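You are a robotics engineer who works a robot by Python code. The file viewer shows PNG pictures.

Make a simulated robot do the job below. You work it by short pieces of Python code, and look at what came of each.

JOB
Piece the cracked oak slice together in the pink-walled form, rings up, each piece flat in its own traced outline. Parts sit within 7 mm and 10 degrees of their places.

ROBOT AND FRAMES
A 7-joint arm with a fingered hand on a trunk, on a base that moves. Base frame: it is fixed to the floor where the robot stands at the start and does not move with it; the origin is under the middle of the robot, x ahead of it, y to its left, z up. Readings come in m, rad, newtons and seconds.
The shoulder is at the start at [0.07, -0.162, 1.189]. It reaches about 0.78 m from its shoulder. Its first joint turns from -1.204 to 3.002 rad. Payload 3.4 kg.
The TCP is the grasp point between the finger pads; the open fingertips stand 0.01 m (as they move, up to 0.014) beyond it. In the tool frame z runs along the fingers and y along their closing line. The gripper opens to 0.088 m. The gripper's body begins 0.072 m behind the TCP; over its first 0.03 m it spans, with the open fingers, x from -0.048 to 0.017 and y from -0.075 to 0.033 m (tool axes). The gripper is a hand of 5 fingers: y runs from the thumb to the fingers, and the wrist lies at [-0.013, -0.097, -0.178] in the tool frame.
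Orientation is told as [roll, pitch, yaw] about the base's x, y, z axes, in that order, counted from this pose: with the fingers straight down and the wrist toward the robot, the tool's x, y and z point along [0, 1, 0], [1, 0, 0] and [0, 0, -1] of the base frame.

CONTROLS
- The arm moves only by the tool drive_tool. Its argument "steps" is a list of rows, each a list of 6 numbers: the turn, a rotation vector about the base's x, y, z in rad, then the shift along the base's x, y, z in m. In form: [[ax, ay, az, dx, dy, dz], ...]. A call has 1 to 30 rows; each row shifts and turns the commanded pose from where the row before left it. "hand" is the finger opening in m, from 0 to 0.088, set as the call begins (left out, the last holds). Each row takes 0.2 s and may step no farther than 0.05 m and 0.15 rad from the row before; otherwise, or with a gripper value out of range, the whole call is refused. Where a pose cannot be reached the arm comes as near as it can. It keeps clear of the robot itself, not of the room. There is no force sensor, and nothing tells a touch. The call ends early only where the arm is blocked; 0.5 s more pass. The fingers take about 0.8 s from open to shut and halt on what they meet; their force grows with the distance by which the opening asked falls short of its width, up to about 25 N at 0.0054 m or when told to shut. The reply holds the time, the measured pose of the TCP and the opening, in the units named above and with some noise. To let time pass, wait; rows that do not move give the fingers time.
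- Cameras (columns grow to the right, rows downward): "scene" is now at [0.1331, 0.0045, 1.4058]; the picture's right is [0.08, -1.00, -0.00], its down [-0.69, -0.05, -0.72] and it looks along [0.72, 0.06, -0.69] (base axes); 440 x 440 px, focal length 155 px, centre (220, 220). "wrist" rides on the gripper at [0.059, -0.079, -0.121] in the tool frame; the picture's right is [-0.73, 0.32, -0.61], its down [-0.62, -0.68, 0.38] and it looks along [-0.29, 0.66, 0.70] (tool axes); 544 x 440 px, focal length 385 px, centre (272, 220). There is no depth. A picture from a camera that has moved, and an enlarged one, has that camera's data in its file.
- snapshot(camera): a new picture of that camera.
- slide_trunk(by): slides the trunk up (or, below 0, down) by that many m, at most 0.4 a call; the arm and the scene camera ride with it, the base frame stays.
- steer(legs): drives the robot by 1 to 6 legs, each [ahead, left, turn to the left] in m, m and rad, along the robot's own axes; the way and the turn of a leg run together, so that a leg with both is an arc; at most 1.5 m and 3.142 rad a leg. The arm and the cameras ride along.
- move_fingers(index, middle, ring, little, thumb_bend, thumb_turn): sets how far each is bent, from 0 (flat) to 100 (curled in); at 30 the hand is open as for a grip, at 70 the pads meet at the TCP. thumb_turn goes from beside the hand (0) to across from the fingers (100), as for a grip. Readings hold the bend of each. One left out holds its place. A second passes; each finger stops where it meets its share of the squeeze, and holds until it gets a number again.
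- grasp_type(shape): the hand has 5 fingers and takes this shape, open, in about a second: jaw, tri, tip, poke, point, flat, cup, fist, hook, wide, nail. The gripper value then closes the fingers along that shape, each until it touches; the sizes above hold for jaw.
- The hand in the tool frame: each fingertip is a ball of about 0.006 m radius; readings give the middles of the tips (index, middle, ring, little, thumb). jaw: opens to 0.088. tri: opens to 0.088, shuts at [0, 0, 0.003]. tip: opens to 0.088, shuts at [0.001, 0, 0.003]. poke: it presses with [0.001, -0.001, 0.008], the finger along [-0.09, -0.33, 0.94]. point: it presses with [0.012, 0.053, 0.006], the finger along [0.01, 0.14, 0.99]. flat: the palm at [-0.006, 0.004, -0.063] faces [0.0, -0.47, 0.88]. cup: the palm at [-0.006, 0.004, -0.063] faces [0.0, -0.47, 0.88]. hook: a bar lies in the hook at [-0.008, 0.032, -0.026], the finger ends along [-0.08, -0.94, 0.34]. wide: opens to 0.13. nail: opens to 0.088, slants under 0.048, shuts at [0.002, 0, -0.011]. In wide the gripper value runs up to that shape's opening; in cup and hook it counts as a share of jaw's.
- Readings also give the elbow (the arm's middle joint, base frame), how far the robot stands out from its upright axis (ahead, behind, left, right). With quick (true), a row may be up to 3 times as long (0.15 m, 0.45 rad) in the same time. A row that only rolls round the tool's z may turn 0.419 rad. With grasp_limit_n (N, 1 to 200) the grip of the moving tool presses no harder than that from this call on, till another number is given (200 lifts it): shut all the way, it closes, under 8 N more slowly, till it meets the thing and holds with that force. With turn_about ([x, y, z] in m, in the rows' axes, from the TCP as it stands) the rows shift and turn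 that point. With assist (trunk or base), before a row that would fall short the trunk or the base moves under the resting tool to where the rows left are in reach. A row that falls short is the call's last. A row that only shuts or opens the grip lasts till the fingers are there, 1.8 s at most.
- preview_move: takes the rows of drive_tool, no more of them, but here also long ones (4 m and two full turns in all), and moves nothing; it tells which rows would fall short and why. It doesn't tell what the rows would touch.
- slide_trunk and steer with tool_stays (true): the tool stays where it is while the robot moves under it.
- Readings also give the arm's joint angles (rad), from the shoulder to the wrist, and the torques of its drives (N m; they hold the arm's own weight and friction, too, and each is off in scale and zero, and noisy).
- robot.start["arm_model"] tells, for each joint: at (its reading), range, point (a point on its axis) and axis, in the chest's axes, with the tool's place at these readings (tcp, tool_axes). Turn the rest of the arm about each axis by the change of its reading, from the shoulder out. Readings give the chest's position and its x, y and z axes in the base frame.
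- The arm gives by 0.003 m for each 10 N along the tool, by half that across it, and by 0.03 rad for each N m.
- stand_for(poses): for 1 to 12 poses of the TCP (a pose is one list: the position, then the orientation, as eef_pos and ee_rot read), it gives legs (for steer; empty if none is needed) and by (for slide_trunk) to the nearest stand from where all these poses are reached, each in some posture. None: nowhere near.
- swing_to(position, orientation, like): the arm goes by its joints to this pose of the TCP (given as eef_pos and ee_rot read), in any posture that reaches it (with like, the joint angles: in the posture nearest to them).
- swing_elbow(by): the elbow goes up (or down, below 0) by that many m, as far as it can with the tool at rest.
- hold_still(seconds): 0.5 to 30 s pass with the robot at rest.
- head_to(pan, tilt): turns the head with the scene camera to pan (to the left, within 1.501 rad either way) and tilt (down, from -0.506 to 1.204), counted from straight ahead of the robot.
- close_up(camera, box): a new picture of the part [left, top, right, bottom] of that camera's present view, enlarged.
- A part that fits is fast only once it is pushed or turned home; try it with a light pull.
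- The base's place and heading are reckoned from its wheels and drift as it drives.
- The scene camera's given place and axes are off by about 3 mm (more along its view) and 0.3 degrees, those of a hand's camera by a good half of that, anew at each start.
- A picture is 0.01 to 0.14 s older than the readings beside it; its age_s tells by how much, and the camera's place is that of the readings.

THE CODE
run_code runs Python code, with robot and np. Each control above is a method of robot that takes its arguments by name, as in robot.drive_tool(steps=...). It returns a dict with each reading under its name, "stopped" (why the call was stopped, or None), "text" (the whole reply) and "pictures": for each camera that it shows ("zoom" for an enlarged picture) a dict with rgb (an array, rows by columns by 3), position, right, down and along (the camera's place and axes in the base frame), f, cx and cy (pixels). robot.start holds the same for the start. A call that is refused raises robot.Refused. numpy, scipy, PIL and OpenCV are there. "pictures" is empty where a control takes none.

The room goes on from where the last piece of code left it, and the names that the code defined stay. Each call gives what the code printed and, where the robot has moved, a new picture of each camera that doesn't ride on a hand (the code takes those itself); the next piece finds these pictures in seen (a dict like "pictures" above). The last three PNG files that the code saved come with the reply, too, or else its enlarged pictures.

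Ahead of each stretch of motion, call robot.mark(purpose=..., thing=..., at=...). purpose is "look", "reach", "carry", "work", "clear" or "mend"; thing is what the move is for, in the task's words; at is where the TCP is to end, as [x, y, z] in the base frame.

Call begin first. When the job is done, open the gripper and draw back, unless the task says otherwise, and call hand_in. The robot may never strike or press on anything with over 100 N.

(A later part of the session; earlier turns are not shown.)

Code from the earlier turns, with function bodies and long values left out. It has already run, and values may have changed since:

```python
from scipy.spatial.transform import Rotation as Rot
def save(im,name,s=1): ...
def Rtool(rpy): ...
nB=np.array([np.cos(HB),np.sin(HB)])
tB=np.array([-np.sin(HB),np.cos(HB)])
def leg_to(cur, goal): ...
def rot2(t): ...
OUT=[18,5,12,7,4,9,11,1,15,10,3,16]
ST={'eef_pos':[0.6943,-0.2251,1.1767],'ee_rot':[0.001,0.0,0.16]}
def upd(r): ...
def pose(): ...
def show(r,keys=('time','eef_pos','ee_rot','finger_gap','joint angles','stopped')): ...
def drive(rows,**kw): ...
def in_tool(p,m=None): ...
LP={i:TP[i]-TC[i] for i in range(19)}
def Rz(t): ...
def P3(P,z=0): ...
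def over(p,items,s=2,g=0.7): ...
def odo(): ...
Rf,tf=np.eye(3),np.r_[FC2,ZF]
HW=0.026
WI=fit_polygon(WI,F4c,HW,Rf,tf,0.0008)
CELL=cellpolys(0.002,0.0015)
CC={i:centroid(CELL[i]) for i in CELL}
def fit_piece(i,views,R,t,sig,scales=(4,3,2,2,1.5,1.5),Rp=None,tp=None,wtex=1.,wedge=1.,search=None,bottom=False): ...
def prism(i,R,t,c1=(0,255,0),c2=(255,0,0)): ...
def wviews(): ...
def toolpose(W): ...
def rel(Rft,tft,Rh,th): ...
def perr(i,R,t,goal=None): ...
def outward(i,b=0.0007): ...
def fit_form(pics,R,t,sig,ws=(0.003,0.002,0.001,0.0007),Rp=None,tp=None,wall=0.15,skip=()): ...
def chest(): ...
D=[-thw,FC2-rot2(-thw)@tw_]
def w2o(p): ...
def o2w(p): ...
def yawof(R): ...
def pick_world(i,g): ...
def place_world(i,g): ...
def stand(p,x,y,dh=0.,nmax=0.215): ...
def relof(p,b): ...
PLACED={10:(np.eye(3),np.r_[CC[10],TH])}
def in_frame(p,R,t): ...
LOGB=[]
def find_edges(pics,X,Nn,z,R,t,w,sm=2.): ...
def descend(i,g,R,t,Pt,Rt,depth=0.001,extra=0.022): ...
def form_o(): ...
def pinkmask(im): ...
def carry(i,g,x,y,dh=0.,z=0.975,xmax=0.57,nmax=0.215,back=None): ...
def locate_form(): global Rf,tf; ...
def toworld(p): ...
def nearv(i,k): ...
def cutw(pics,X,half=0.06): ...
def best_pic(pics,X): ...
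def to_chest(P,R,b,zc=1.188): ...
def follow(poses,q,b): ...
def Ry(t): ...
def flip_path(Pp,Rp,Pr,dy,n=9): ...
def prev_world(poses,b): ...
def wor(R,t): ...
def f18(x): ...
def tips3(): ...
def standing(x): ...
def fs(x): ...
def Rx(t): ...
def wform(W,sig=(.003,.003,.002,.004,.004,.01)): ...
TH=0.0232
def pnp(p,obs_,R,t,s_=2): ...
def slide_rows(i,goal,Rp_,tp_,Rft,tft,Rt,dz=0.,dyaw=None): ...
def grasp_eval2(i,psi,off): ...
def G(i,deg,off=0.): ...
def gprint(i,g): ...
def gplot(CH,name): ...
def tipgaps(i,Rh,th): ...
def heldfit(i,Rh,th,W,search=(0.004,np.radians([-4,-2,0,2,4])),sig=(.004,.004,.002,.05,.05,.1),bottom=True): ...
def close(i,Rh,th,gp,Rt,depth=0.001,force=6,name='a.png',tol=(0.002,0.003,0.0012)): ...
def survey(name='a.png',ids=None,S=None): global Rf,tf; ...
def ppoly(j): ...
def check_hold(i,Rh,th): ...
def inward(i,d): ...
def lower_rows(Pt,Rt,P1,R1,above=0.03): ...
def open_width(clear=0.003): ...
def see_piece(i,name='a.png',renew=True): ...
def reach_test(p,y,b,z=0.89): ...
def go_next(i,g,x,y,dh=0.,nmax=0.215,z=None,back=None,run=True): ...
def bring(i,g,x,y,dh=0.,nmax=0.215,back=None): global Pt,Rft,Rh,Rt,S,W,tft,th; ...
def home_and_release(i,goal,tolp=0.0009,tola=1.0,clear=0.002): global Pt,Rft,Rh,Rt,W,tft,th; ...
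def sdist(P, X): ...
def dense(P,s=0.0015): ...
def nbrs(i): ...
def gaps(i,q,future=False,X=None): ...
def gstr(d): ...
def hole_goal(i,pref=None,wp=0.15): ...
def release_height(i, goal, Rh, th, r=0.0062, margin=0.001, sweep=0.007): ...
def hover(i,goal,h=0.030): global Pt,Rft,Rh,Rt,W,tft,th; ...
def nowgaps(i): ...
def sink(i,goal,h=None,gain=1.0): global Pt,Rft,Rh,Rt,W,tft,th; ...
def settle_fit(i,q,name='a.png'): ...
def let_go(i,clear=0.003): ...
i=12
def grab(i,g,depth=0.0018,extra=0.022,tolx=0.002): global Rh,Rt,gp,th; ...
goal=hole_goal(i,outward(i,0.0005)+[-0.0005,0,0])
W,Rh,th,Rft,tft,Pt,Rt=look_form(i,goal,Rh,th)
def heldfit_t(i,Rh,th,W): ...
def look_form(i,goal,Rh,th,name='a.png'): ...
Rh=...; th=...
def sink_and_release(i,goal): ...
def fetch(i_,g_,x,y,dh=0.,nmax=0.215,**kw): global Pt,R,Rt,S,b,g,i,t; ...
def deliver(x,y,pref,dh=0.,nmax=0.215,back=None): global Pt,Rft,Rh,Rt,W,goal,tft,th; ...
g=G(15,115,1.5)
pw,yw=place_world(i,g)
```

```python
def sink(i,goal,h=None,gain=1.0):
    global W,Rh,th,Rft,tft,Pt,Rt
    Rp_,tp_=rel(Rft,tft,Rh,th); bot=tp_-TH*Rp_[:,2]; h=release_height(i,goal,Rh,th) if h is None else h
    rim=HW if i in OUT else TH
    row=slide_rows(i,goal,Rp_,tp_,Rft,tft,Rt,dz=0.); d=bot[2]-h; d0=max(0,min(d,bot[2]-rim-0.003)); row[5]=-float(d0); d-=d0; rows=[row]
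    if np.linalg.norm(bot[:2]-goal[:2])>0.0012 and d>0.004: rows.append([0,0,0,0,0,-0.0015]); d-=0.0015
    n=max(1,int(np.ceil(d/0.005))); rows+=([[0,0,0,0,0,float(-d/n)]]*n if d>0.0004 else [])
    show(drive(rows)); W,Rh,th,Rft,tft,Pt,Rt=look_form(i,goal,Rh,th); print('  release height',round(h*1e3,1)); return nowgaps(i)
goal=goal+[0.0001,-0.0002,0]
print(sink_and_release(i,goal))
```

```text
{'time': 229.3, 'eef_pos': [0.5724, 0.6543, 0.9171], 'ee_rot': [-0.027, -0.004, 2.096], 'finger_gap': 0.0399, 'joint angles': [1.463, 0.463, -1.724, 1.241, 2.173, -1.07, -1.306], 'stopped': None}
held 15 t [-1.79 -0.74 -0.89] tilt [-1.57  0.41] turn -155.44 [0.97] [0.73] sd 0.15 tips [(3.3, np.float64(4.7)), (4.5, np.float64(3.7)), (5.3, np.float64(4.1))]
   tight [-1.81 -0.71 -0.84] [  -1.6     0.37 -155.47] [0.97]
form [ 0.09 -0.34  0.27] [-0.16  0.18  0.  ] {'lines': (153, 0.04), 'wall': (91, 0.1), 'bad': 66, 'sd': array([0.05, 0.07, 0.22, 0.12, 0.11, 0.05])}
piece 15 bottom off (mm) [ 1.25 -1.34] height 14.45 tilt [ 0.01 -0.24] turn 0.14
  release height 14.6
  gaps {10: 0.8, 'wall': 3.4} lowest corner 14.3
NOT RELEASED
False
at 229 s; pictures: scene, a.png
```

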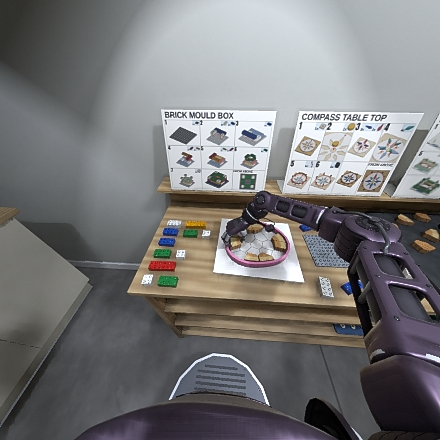

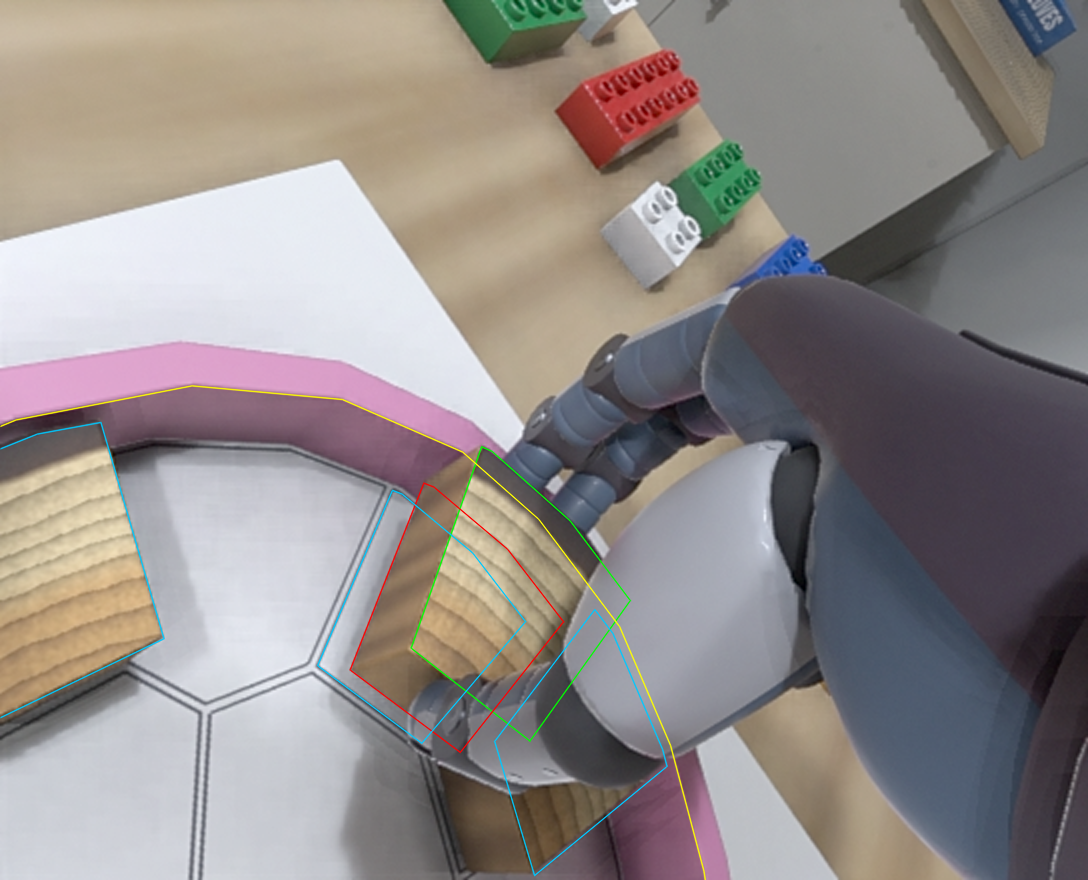

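```python
def trim(i,goal,gain=0.7,dz=0.):
    global W,Rh,th,Rft,tft,Pt,Rt
    Rp_,tp_=rel(Rft,tft,Rh,th); row=[gain*v for v in slide_rows(i,goal,Rp_,tp_,Rft,tft,Rt,dz=0.)]; row[5]=float(dz)
    print('trim',np.round(np.array(row[3:])*1e3,2),round(np.degrees(row[2]),2)); drive([row]); W,Rh,th,Rft,tft,Pt,Rt=look_form(i,goal,Rh,th); return nowgaps(i)
def may_release(i,goal,tol=0.0013):
    Rp_,tp_=rel(Rft,tft,Rh,th); bot=tp_-TH*Rp_[:,2]; h=release_height(i,goal,Rh,th); X=(P3(LP[i],-TH)@Rp_.T+tp_); gs=gaps(i,None,X=X[:,:2])
    return min(gs.values(),default=1)>-0.0001 and Rp_[2,2]>np.cos(np.radians(2.5)) and bot[2]<h+0.0018 and np.linalg.norm(bot[:2]-goal[:2])<tol
trim(i,goal,0.8)
if may_release(i,goal): print(let_go(i))
```

```text
trim [-1.1   0.98  0.  ] -0.11
held 15 t [-1.79 -0.74 -0.88] tilt [-1.58  0.4 ] turn -155.46 [0.97] [0.73] sd 0.15 tips [(3.3, np.float64(4.7)), (4.5, np.float64(3.7)), (5.3, np.float64(4.1))]
   tight [-1.81 -0.71 -0.85] [  -1.6     0.37 -155.48] [0.97]
form [-0.28 -0.17  0.83] [-0.15  0.23  0.06] {'lines': (154, 0.04), 'wall': (85, 0.1), 'bad': 77, 'sd': array([0.05, 0.07, 0.22, 0.12, 0.11, 0.05])}
piece 15 bottom off (mm) [-0.03 -0.71] height 14.96 tilt [-0.01 -0.24] turn -0.37
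  gaps {10: 1.8, 'wall': 2.6} lowest corner 14.8
231.1 0.0567 [[0.0085, 0.034, 0.0033], [-0.0071, 0.0334, 0.0038], [0.0003, -0.035, 0.0039]]
settled [0.99] [0.93]
piece 15 bottom off (mm) [-3.56 -4.66] height -1.51 tilt [0.3  0.24] turn -3.59
False
at 231 s; pictures: scene, a.png
```

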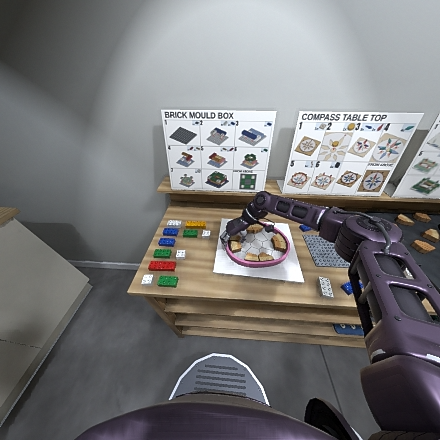

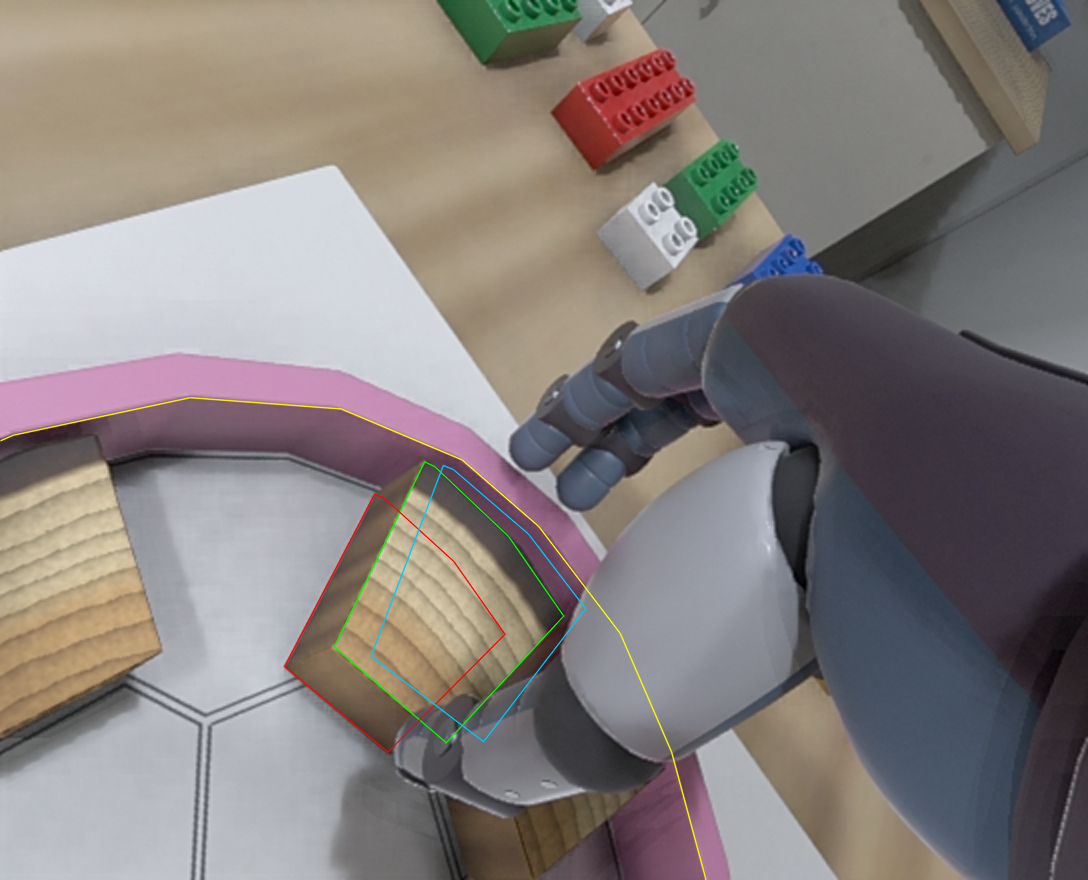

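```python
def look_laid(i,name='a.png',search=0.005):
    global W,Pt,Rt,Rft,tft
    W=wviews(); Pt,Rt=toolpose(W); v=[in_tool(p) for p in W]
    Rft,tft,info=fit_form(v,Rt.T@Rf,Rt.T@(tf-Pt),[.005,.005,.0015,.003,.003,.01]); vf=[in_frame(p,Rft,tft) for p in v]
    R,t,inf=fit_piece(i,[[vf[0],vf[-1]]],*PLACED[i],[.005,.005,1e-4,1e-4,1e-4,.1],search=(search,np.radians([-4,-2,0,2,4])))
    tcp=-Rft.T@tft; print('laid',inf['ncc'],inf['vis'],'tcp in form',np.round(tcp*1e3,1),'tip bottoms',[round(float((Rft.T@(np.array(X_)-tft))[2]-0.006)*1e3,1) for X_ in tips3()]); perr(i,R,t)
    if inf['ncc'] and inf['ncc'][0]>0.65: PLACED[i]=(Rz(yawof(R)),np.r_[t[:2],TH])
    else: print('NOT SEEN')
    print('  gaps',gstr(gaps(i,qof(i),future=True)))
    save(over(vf[0],prism(i,R,t)+[(P3(CELL[i],TH),(0,200,255)),(P3(WI,HW),(255,255,0))]),name)
def qof(i): return np.r_[PLACED[i][1][:2],yawof(PLACED[i][0])]
def touch_top(i,goal,press=0.0012,hand=0.012,shift=(0,0)):
    tcp=-Rft.T@tft; q=qof(i); d=Rf@np.r_[q[:2]+shift-tcp[:2],0]
    robot.mark(purpose='mend',thing='oak piece %d'%i,at=[*map(float,Rf@np.r_[goal[:2],TH+0.008]+tf)])
    Rtf=Rf@Rft.T; rv=Rot.from_matrix(Rz(yawof(Rtf@Rtool([0,0,0]).T))@Rtool([0,0,0])@Rtf.T).as_rotvec()
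    dz=TH+0.0092-press-tcp[2]; n=max(2,int(np.ceil(np.linalg.norm(d)/0.02)))
    rows=[[*map(float,rv/n),float(d[0]/n),float(d[1]/n),0]]*n+[[0,0,0,0,0,float(dz*f)] for f in(0.5,0.3,0.2)]
    print(np.round(rows,4)); show(drive(rows,hand=hand)); look_laid(i)
look_laid(i)
goal=np.r_[CC[i]+[0.0016,0.0005],0]; print(gstr(gaps(i,goal,True)))
touch_top(i,goal)
```

```text
laid [0.98] [0.92] tcp in form [-40.1  88.6  37.2] tip bottoms [27.8, 27.7, 27.2]
piece 15 bottom off (mm) [-3.59 -5.61] height -0.28 tilt [-0.  0.] turn -3.73
  gaps {1: -3.0, 8: -2.7, 10: 6.0, 'wall': 2.1}
{1: 3.6, 8: 1.9, 10: 1.5, 'wall': 1.2}
[[-0.0089  0.0126  0.     -0.0011 -0.0025  0.    ]
 [-0.0089  0.0126  0.     -0.0011 -0.0025  0.    ]
 [ 0.      0.      0.      0.      0.     -0.003 ]
 [ 0.      0.      0.      0.      0.     -0.0018]
 [ 0.      0.      0.      0.      0.     -0.0012]]
{'time': 232.6, 'eef_pos': [0.5692, 0.6518, 0.9116], 'ee_rot': [0.002, -0.003, 2.09], 'finger_gap': 0.0119, 'joint angles': [1.47, 0.459, -1.756, 1.232, 2.204, -1.072, -1.306], 'stopped': None}
laid [0.9] [0.54] tcp in form [-42.5  84.6  32.5] tip bottoms [23.9, 23.7, 24.5]
piece 15 bottom off (mm) [-3.46 -5.55] height -0.14 tilt [-0. -0.] turn -3.88
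  gaps {1: -3.0, 8: -2.7, 10: 5.8, 'wall': 2.2}
at 233 s; pictures: scene, a.png
```

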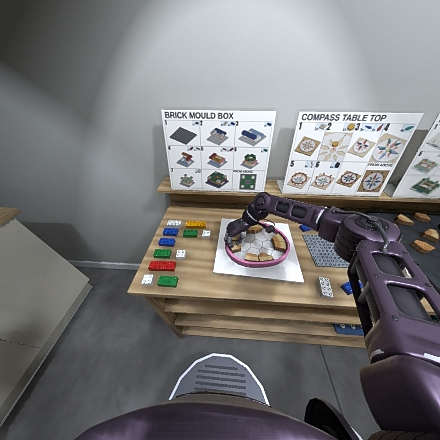

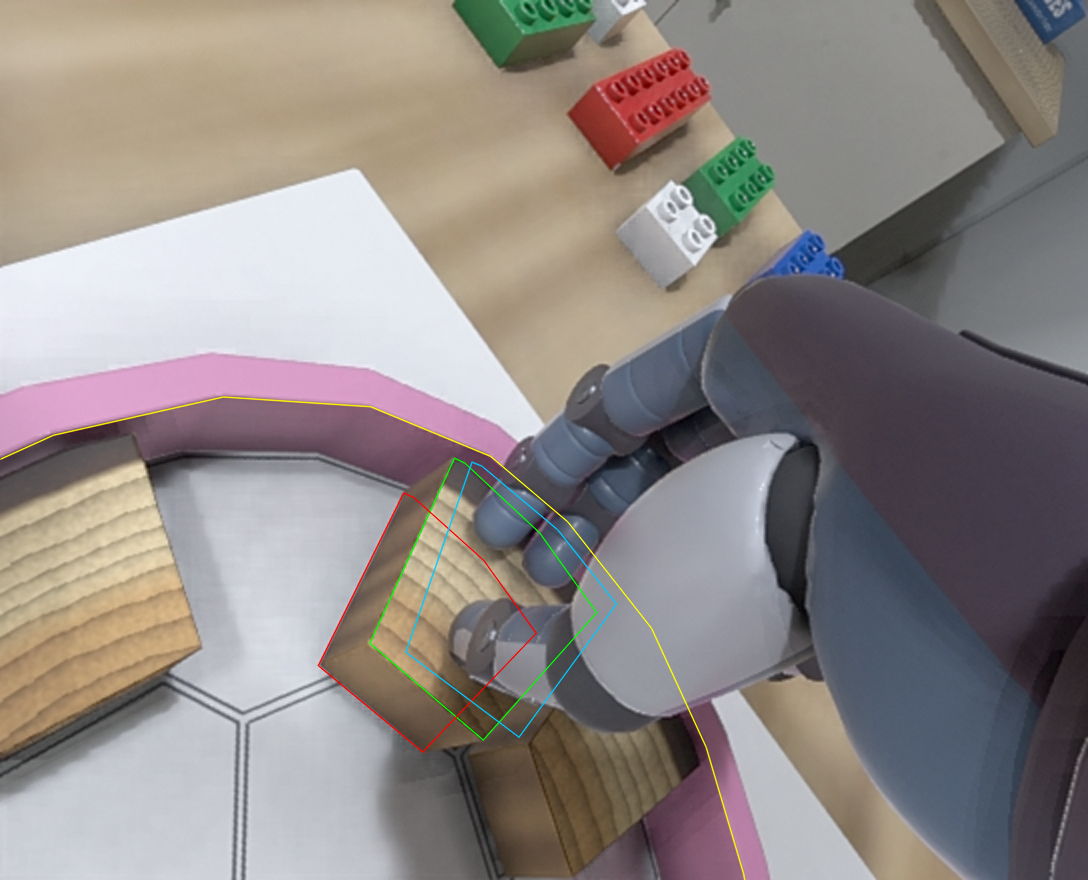

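```python
def slide_laid(i,goal,dz=0.,gain=1.):
    q=qof(i); tcp=-Rft.T@tft; a=gain*(goal[2]-q[2]); new=q[:2]+gain*(goal[:2]-q[:2])+rot2(a)@(tcp[:2]-q[:2]); d=Rf@np.r_[new-tcp[:2],0]
    n=max(1,int(np.ceil(np.linalg.norm(d)/0.004))); rows=([[0,0,0,0,0,float(dz)]] if dz else [])+[[0,0,float(a/n),float(d[0]/n),float(d[1]/n),0]]*n
    show(drive(rows)); PLACED[i]=(Rz(q[2]+0.8*a),np.r_[q[:2]+0.8*gain*(goal[:2]-q[:2]),TH]); look_laid(i,search=0.004+np.linalg.norm(d)*0.7)
slide_laid(i,goal,dz=-0.001)
```

```text
{'time': 233.6, 'eef_pos': [0.5749, 0.6589, 0.9119], 'ee_rot': [0.002, -0.004, 2.156], 'finger_gap': 0.0126, 'joint angles': [1.456, 0.403, -1.733, 1.133, 2.22, -1.147, -1.393], 'stopped': None}
laid [0.91] [0.63] tcp in form [-37.1  91.6  32.5] tip bottoms [23.9, 23.7, 25.0]
piece 15 bottom off (mm) [ 0.6  -1.16] height -0.17 tilt [-0. -0.] turn -3.06
  gaps {1: 0.8, 8: -0.0, 10: 1.5, 'wall': 1.7}
at 234 s; pictures: scene, a.png
```

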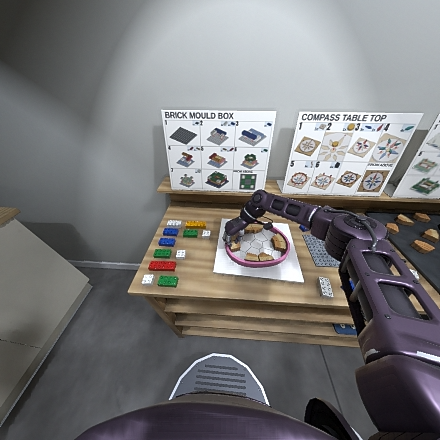

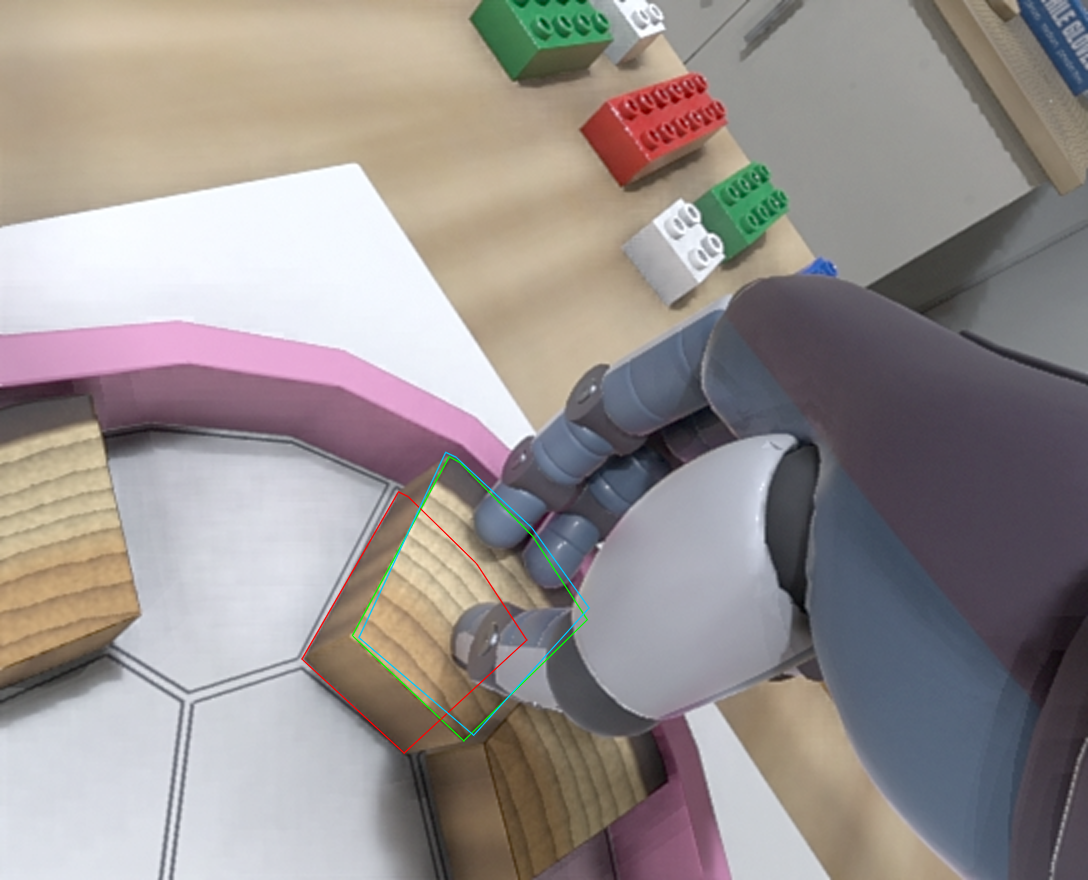

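```python
goal=np.r_[CC[i]+[0.0018,0.0008],0]
slide_laid(i,goal,dz=-0.0005,gain=1.4)
```

```text
{'time': 234.5, 'eef_pos': [0.5734, 0.6621, 0.9114], 'ee_rot': [0.0, -0.007, 2.23], 'finger_gap': 0.0109, 'joint angles': [1.447, 0.365, -1.717, 1.068, 2.225, -1.215, -1.47], 'stopped': None}
laid [0.91] [0.66] tcp in form [-36.2  94.5  33.2] tip bottoms [24.1, 24.4, 23.5]
piece 15 bottom off (mm) [2.03 0.83] height -0.14 tilt [-0. -0.] turn -2.62
  gaps {1: 3.2, 8: 1.4, 10: 0.0, 'wall': 0.6}
at 235 s; pictures: scene, a.png
```

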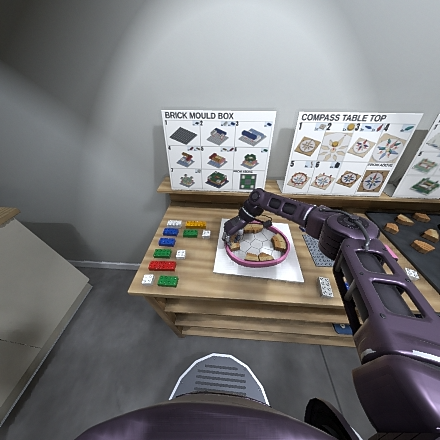

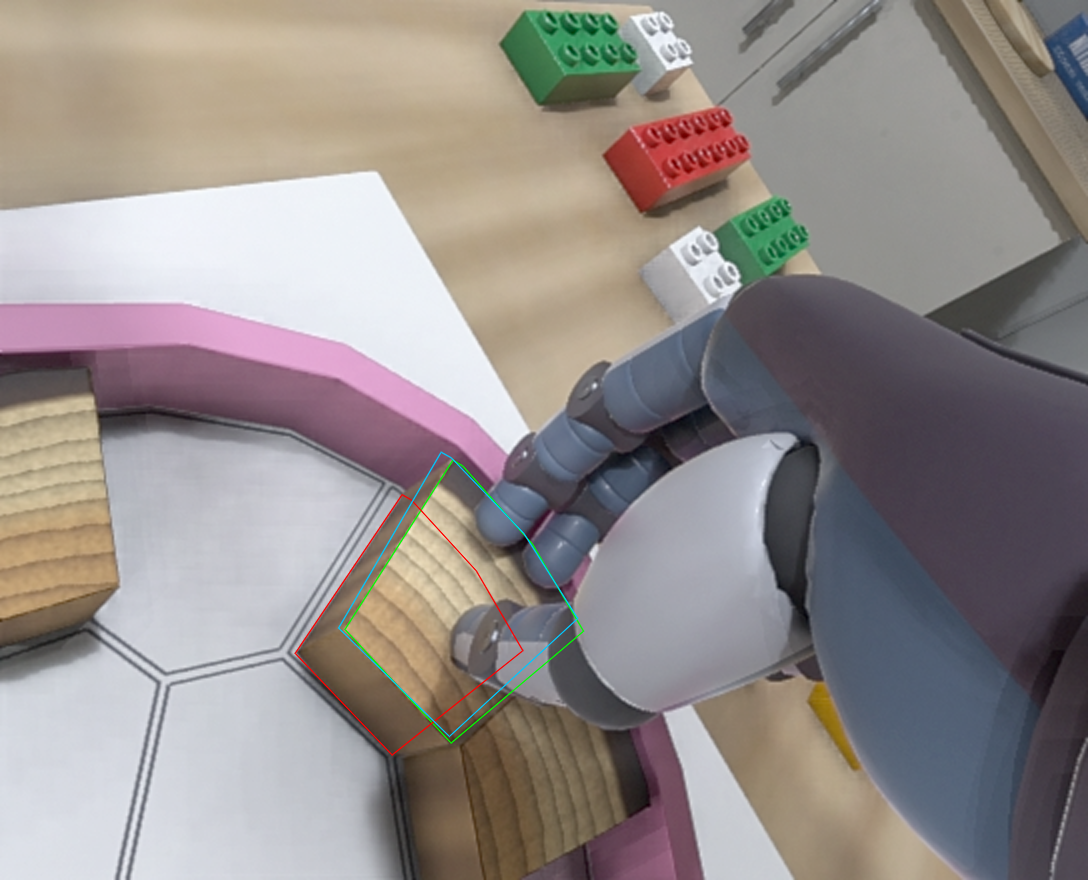

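```python
def search_grips(i,wmax=10,step=3,offs=range(-9,10,1),mmin=2):
    out=[]
    for a in range(-180,180,step):
        best=None
        for o in offs:
            g_=G(i,a,o)
            if g_ is None or g_['wedge']>wmax or g_['margin']*1e3<mmin or g_['w']>0.066 or max(abs(g_['ang']))>22: continue
            sc=g_['wedge']+0.3*max(abs(g_['ang']))+0.8*abs(o)-1.0*min(g_['margin']*1e3,6)
            if best is None or sc<best[0]: best=(sc,g_)
        if best: out.append(best)
    for sc,g_ in out: print('%5.1f'%sc,end=' '); gprint(i,g_)
    return out
import time; t0=time.time(); o=search_grips(5,wmax=12,mmin=0); print(time.time()-t0)
print(np.round((CELL[5]-CC[5])*1e3,1))
```

```text
20.6  5 place -114 pick  156 wedge  9.2 margin  1 off   8 w 65 skew  4.3 wall  -9 [  2. -20.  -9.]
 10.9  5 place  -63 pick -152 wedge  6.6 margin 11 off  -5 w 49 skew -5.1 wall -15 [21. 21. -8.]
 11.6  5 place  -60 pick -149 wedge  6.6 margin 11 off  -7 w 49 skew -4.4 wall -15 [18. 18. -5.]
 12.1  5 place  -57 pick -146 wedge  6.9 margin 11 off  -8 w 48 skew -3.6 wall -15 [16. 15. -2.]
 15.7  5 place  -54 pick -143 wedge  8.5 margin 12 off  -9 w 48 skew -2.9 wall -15 [20. 12.  1.]
 12.8  5 place  -51 pick -140 wedge  9.8 margin  6 off  -3 w 45 skew -4.1 wall -15 [22.  9.  4.]
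 13.5  5 place  -48 pick -137 wedge  9.8 margin  6 off  -5 w 46 skew -3.2 wall -15 [19.  6.  7.]
 14.2  5 place  -45 pick -134 wedge  9.8 margin  6 off  -7 w 46 skew -2.4 wall -15 [16.  3. 10.]
 14.1  5 place  -42 pick -131 wedge  9.8 margin  6 off  -8 w 47 skew -1.8 wall -15 [13.  0. 13.]
 16.8  5 place  -39 pick -128 wedge  9.8 margin  5 off  -9 w 47 skew -1.2 wall -15 [10. -3. 16.]
 18.7  5 place  -36 pick -125 wedge  9.8 margin  4 off  -9 w 48 skew -0.9 wall -15 [ 7. -6. 19.]
 21.6  5 place  -33 pick -122 wedge  9.8 margin  2 off  -9 w 49 skew -0.5 wall -15 [ 4. -9. 22.]
  8.0  5 place  -21 pick -110 wedge  0.4 margin  2 off  -9 w 52 skew  1.8 wall -15 [-8. -8.  8.]
  7.2  5 place  -18 pick -107 wedge  0.3 margin  2 off  -7 w 53 skew  2.5 wall -15 [-11. -11.  11.]
  6.3  5 place  -15 pick -104 wedge  0.1 margin  2 off  -5 w 54 skew  3.2 wall -15 [-14. -14.  14.]
  6.7  5 place  -12 pick -101 wedge  0.2 margin  1 off  -3 w 55 skew  4.0 wall -15 [-17. -17.  16.]
  8.1  5 place   -9 pick  -98 wedge  2.5 margin  2 off  -2 w 55 skew  4.3 wall -15 [ -8. -20.   9.]
  9.9  5 place    3 pick  -86 wedge  1.1 margin  2 off   6 w 60 skew  4.8 wall -15 [-20. -20.  18.]
 13.1  5 place   54 pick  -35 wedge  4.2 margin  3 off  -7 w 65 skew -3.5 wall -12 [ 21. -20.   8.]
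 17.2  5 place   57 pick  -32 wedge  7.4 margin  2 off  -8 w 65 skew -3.6 wall -11 [ 18. -10.  11.]
 13.9  5 place  105 pick   15 wedge  2.7 margin  2 off   9 w 55 skew -4.8 wall -15 [ 20.  20. -15.]
 10.1  5 place  117 pick   27 wedge  6.6 margin  6 off   4 w 49 skew -1.9 wall -15 [  8.   8. -21.]
 10.0  5 place  120 pick   30 wedge  6.6 margin  6 off   5 w 48 skew -1.2 wall -15 [  5.   5. -18.]
 10.7  5 place  123 pick   33 wedge  6.6 margin  6 off   7 w 48 skew -0.5 wall -15 [  2.   2. -15.]
 10.6  5 place  126 pick   36 wedge  6.6 margin  6 off   8 w 48 skew  0.2 wall -15 [ -1.  -1. -12.]
 11.5  5 place  129 pick   39 wedge  6.6 margin  5 off   9 w 48 skew  0.9 wall -15 [-4. -4. -9.]
 12.9  5 place  132 pick   42 wedge  6.6 margin  3 off   9 w 48 skew  1.6 wall -15 [-7. -7. -6.]
 14.8  5 place  135 pick   45 wedge  6.6 margin  2 off   9 w 48 skew  2.3 wall -15 [-10. -10.  -3.]
 20.9  5 place  138 pick   48 wedge  9.8 margin  0 off   9 w 48 skew  3.0 wall -15 [-13. -13.  -7.]
 22.3  5 place  147 pick   57 wedge  9.5 margin  1 off   9 w 49 skew  5.1 wall -15 [ -8. -22.  -4.]
5.535786390304565
[[ -0.9 -37.4]
 [ 11.5 -23.5]
 [ 24.5   0.3]
 [ 32.   24.5]
 [  6.9  31. ]
 [-33.8   2.4]
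 [-34.3  -5.3]]
at 235 s; pictures: none, as the robot has not moved
```

```python
g5=G(5,127,8.5); pw,yw=place_world(5,g5)
for x,y,dh in((0.55,-0.26,30),(0.57,-0.22,30),(0.53,-0.26,35),(0.56,-0.26,25)):
    b_=stand(pw,x,y,np.radians(dh)); print(dh,reach_test(pw,yw,b_,z=0.92),round(b_[:2]@nB,3),round(b_[:2]@tB,3))
pw,yw=pick_world(5,g5); print(reach_test(pw,yw,stand(pw,0.63,-0.2)))
```

```text
30 ([0.55, -0.26], 88, 15) 0.196 0.305
30 ([0.57, -0.22], 88, 15) 0.198 0.261
35 ([0.53, -0.26], 83, '>30') 0.215 0.264
25 ([0.56, -0.26], 93, 10) 0.184 0.354
([0.63, -0.2], 29, '>30')
at 235 s; pictures: scene
```

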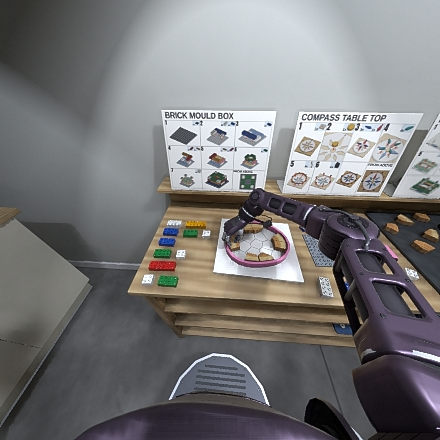

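```python
fetch(5,g5,0.635,-0.2)
```

```text
5 place  127 pick   37 wedge  6.6 margin  6 off   8 w 48 skew  0.4 wall -15 [ -2.  -2. -11.]
pick rel [ 0.635 -0.2  ] 29
{'time': 238.2, 'eef_pos': [0.6872, 0.4754, 0.9868], 'ee_rot': [0.008, 0.005, 0.75], 'finger_gap': 0.0109, 'joint angles': [1.862, 0.876, -2.119, 1.484, 1.785, -0.634, 0.021], 'stopped': None}
form (643, 0.05) (606, 0.09)
10 off   1.5   1.2 turn  -0.7  moved  0.5  0.0 [0.99] [0.95] 
18 off   1.7  -1.1 turn   0.2  moved  0.0  0.0 [0.96] [1.0] 
 9 off  -0.2  -0.7 turn   0.0  moved  0.0  0.0 [0.97] [0.9] 
 7 off  -0.4  -1.0 turn   0.4  moved -0.0  0.0 [0.97] [0.97] 
11 off   0.3   1.9 turn  -1.7  moved  0.0  0.0 [0.98] [0.99] 
12 off  -0.9  -1.0 turn   1.0  moved  0.0  0.0 [0.98] [0.98] 
16 off   2.5  -1.7 turn  -0.6  moved -0.0  0.0 [0.97] [0.98] 
15 off   2.5   0.6 turn  -2.7  moved  0.4 -0.2 [0.99] [0.99] 
leg [ 0.015 -0.706  0.011] landed off [ 0.008 -0.004  0.009] None t 242.7
tray: seen [0, 1, 3, 4, 5, 6, 8, 13, 14, 17] resid [0.1 0.1 0.1 0.  0.  0.1 0.1 0.1 0.1 0. ] drift change [-3.   8.6] 0.44
base n,v [ 0.216 -0.169] heading 0.1
seen 5 [0.9 0.1 0.1] [0.94] [0.89]
  edges [-0.2  -0.07  0.31] [(88, -0.0), (39, 0.02)]
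  texture renewed
[ 0.038  0.036 -0.099] [ 0.6339 -0.1978]
at 243 s; pictures: scene, b.png, a.png
```

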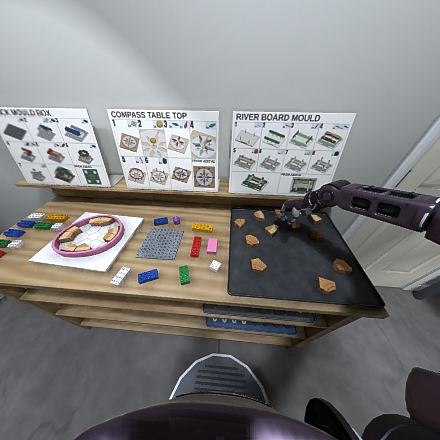

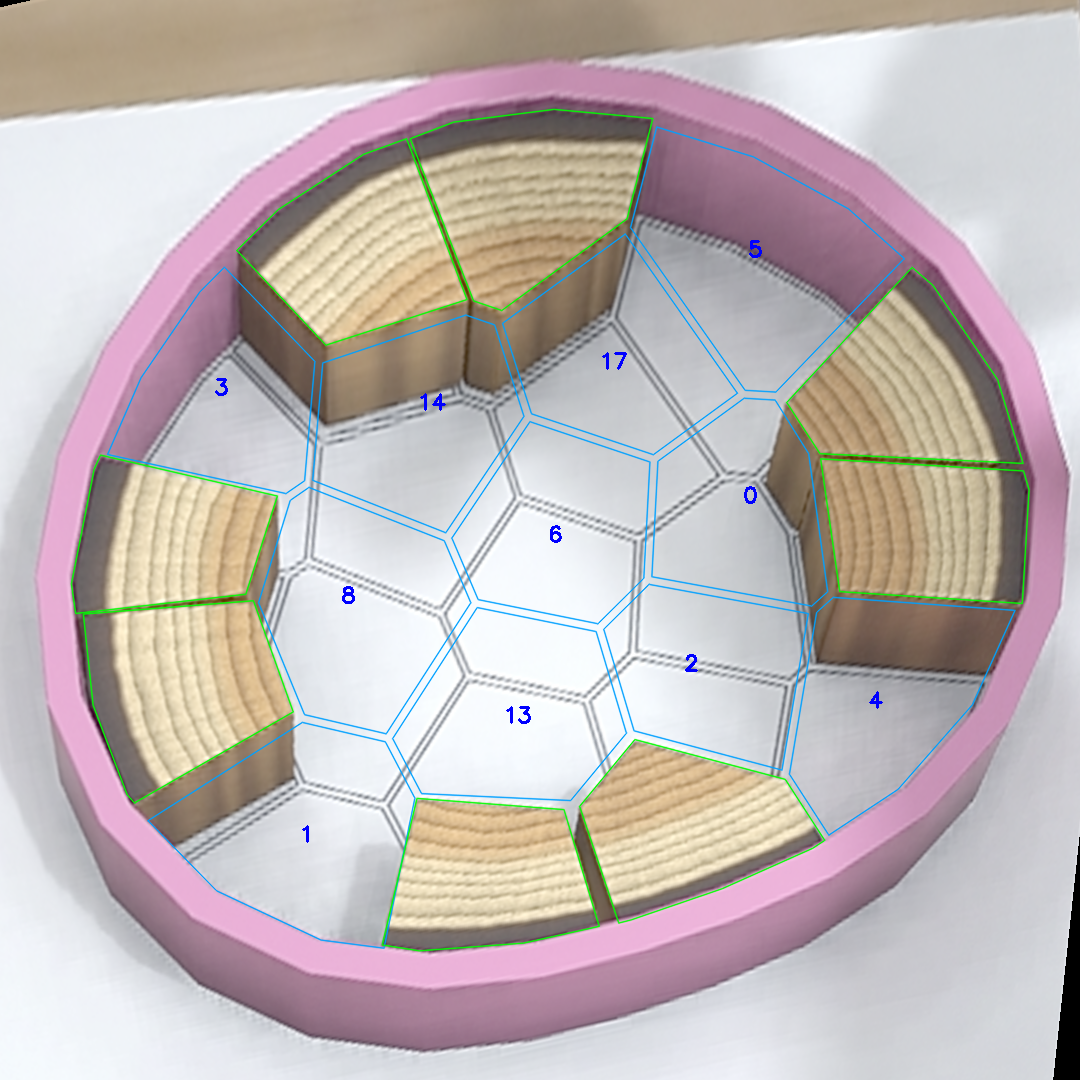

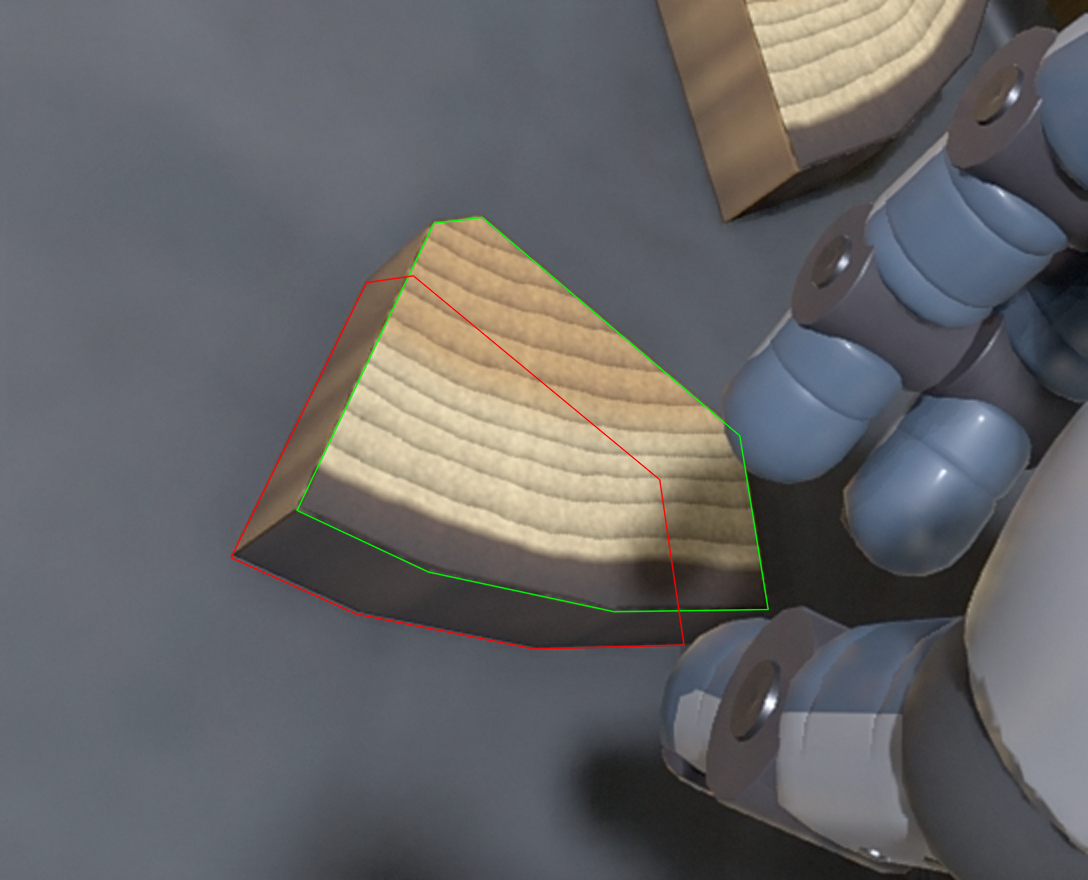

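```python
grab(i,g,depth=0.0022,extra=0.02)
```

```text
{'time': 244.2, 'eef_pos': [0.9105, -0.1533, 0.886], 'ee_rot': [0.006, 0.002, 0.765], 'finger_gap': 0.0705, 'joint angles': [1.583, 0.663, -2.093, 1.196, 1.812, -0.456, -0.037], 'stopped': None}
grip point in tool [-0.39  0.1  -1.37] {'ncc': [0.94], 'vis': [0.63], 'edge': [(59, 0.01), (41, -0.06)], 'sd': array([0.03, 0.11, 0.15, 0.09, 0.12, 0.08])}
245.8 0.0453 [[0.0073, 0.0259, 0.0047], [-0.0071, 0.0244, 0.0031], [0.0004, -0.0331, 0.0031]]
held 5 t [-8.83 -0.34 -1.02] tilt [ 0.3 -0.5] turn -143.03 [0.92] [0.64] sd 0.19 tips [(4.2, np.float64(5.9)), (3.2, np.float64(4.3)), (6.1, np.float64(3.8))]
246.5 0.042 [[0.0079, 0.0247, 0.003], [-0.0071, 0.0244, 0.0031], [0.0002, -0.0297, 0.0028]]
held 5 t [-8.24  0.25 -1.18] tilt [ 0.02 -0.75] turn -141.78 [0.92] [0.64] sd 0.16 tips [(2.1, np.float64(4.5)), (2.6, np.float64(4.6)), (3.8, np.float64(3.6))]
at 247 s; pictures: scene, a.png
```

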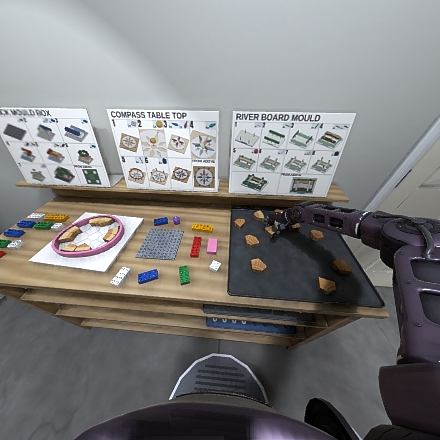

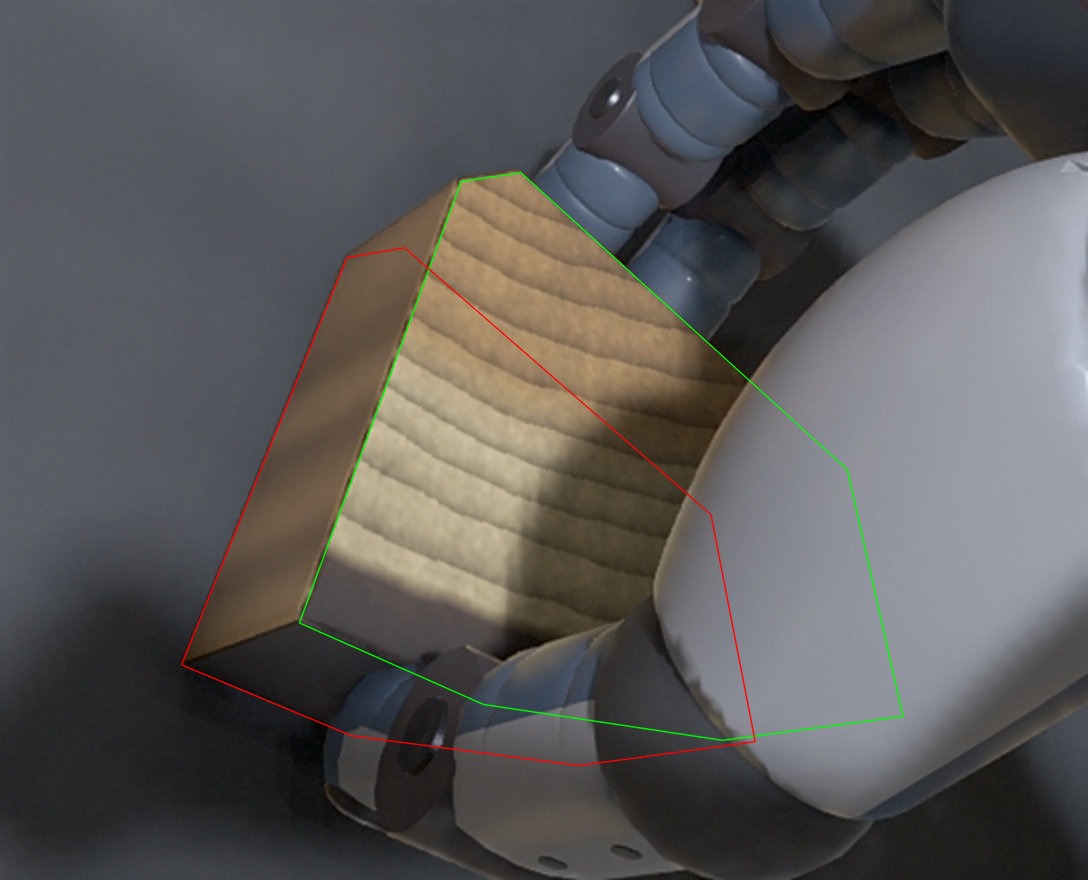

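```python
b=carry(i,g,0.54,-0.26,np.radians(33),z=0.965,nmax=0.21,back=-0.015*(rot2(D[0])@nB)); Rh,th,d,a=check_hold(i,Rh,th)
def nv_at(X,b):
    c,h=chest(); q=rot2(-h)@(np.array(X[:2])-c[:2]); p=b[:2]+rot2(b[2])@q; return np.round([p@nB,p@tB,X[2]],3)
P_,R_=pose()
print('elbow',nv_at(ST['elbow'],b),'wrist',nv_at(P_+R_@[-0.013,-0.097,-0.178],b),'tcp',nv_at(P_,b),'base',b[:2]@nB,b[:2]@tB)
save(over(in_tool(W[0]),[]),'a.png')
```

```text
place rel [ 0.54 -0.26] 85
{'time': 249.4, 'eef_pos': [0.8283, -0.2386, 0.9642], 'ee_rot': [-0.001, -0.004, 1.748], 'finger_gap': 0.0416, 'joint angles': [1.548, 0.939, -1.703, 1.225, 2.248, -1.225, -1.356], 'stopped': None}
held 5 t [-8.13  0.13 -1.12] tilt [-0.83 -0.6 ] turn -141.9 [0.95] [0.64] sd 0.21 tips [(2.3, np.float64(4.6)), (2.7, np.float64(4.5)), (3.7, np.float64(3.7))]
  shifted 0.2 mm 0.9 deg 0.0416 [[0.0079, 0.0247, 0.003], [-0.0071, 0.0244, 0.0031], [0.0002, -0.0297, 0.0028]]
elbow [0.648 0.101 1.182] wrist [0.842 0.276 1.142] tcp [0.785 0.356 0.964] base 0.20740821743955346 0.2790106243521586
at 249 s; pictures: scene, a.png
```

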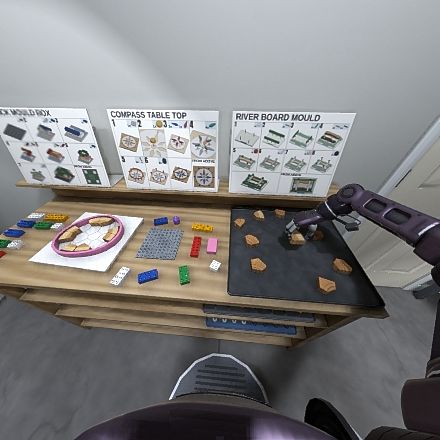

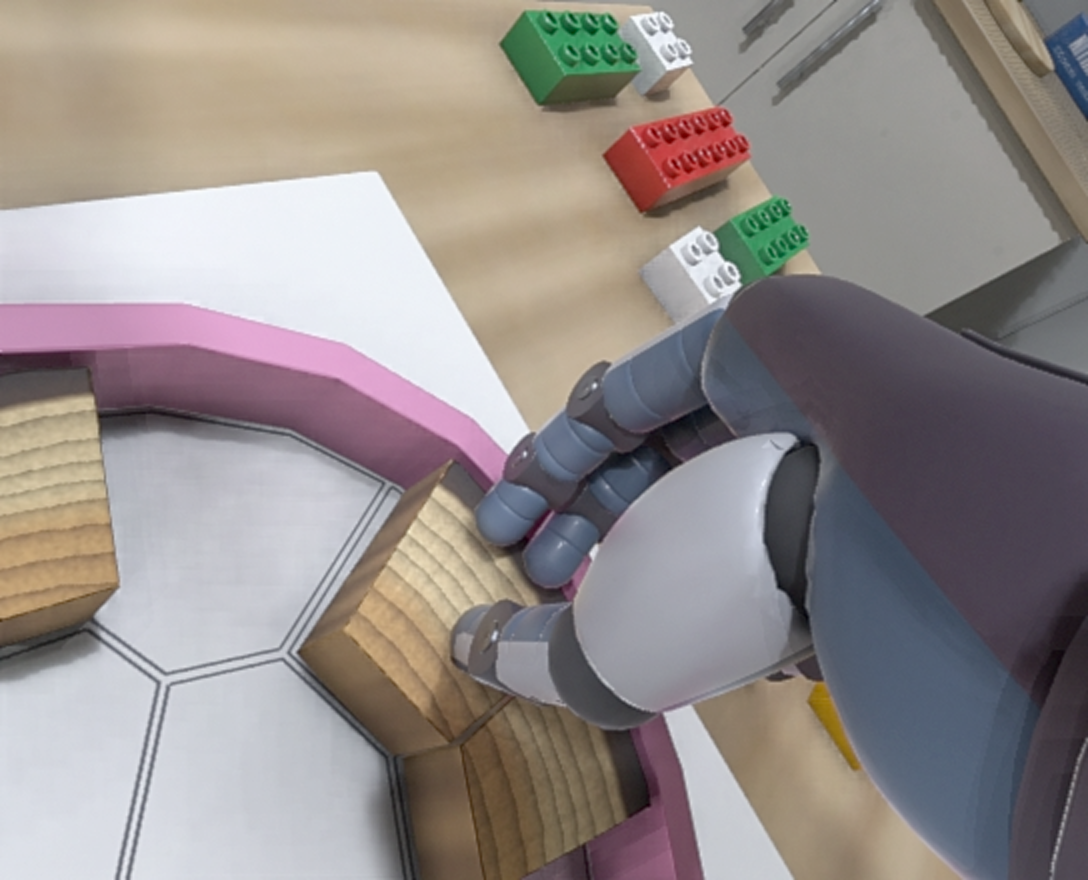

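```python
def drive_base(bw):
    goal=np.r_[w2o(bw[:2]),bw[2]+D[0]]; cur=odo(); legs=[leg_to(cur,goal)]
    # keep the arc's bulge off the bench
    def nmax_of(c,l):
        out=[]
        for s in np.linspace(0,1,11):
            th_=l[2]*s+1e-9; V=np.array([[np.sin(th_),-(1-np.cos(th_))],[1-np.cos(th_),np.sin(th_)]])/th_; out.append(o2w(c[:2]+rot2(c[2])@V@(np.array(l[:2])*s))@nB)
        return max(out)
    n0=nmax_of(cur,legs[0])
    if n0>max(0.225,o2w(cur[:2])@nB+0.003):
        mid=(cur+goal)/2; mid[:2]-=0.015*(rot2(D[0])@nB); legs=[leg_to(cur,mid),leg_to(mid,goal)]; print('two legs',round(n0,3),round(nmax_of(cur,legs[0]),3),round(nmax_of(mid,legs[1]),3))
    r=upd(robot.steer(legs=legs)); e=odo()-goal; LOGB.append((legs,e)); print('legs',np.round(legs,3).tolist(),'landed off',np.round(e,3),r['stopped'],'t',r['time']); return r
drive_base(b); S=locate_form(); Rh,th,d,a=check_hold(i,Rh,th)
goal=hole_goal(i,outward(i,0.0005))
W,Rh,th,Rft,tft,Pt,Rt=look_form(i,goal,Rh,th)
print(relof(place_world(i,g)[0],np.r_[o2w(odo()[:2]),odo()[2]-D[0]]))
```

```text
two legs 0.244 0.217 0.211
legs [[0.013, 0.225, 0.287], [0.104, 0.2, 0.287]] landed off [-0.012  0.006  0.018] None t 252.8
form: shift [-5.7  6.1 -0. ] 0.65 {'lines': (689, 0.05), 'wall': (463, 0.1), 'bad': 240}
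base n,v [0.2   0.287] heading 33.4
held 5 t [-8.05 -0.13 -1.41] tilt [-1.09 -0.33] turn -141.9 [0.99] [0.63] sd 0.2 tips [(2.5, np.float64(4.9)), (3.0, np.float64(4.7)), (3.5, np.float64(4.2))]
  shifted 0.4 mm 0.4 deg 0.0416 [[0.0079, 0.0247, 0.003], [-0.0071, 0.0244, 0.0031], [0.0002, -0.0297, 0.0028]]
goal off [-0.37 -0.21] -0.19 {12: 2.5, 18: 1.7, 'wall': 1.7}
held 5 t [-8.05 -0.12 -1.42] tilt [-1.08 -0.33] turn -141.9 [0.99] [0.63] sd 0.21 tips [(2.5, np.float64(4.9)), (3.0, np.float64(4.7)), (3.5, np.float64(4.2))]
   tight [-8.05 -0.12 -1.43] [  -1.07   -0.32 -141.9 ] [0.99]
form [-0.26 -0.57  0.03] [-0.08  0.05  0.02] {'lines': (425, 0.03), 'wall': (35, 0.1), 'bad': 415, 'sd': array([0.03, 0.06, 0.08, 0.03, 0.04, 0.02])}
piece 5 bottom off (mm) [-22.07   4.91] height 63.03 tilt [-0.34  1.1 ] turn -0.69
[ 0.5405 -0.2746]
at 253 s; pictures: scene, a.png
```

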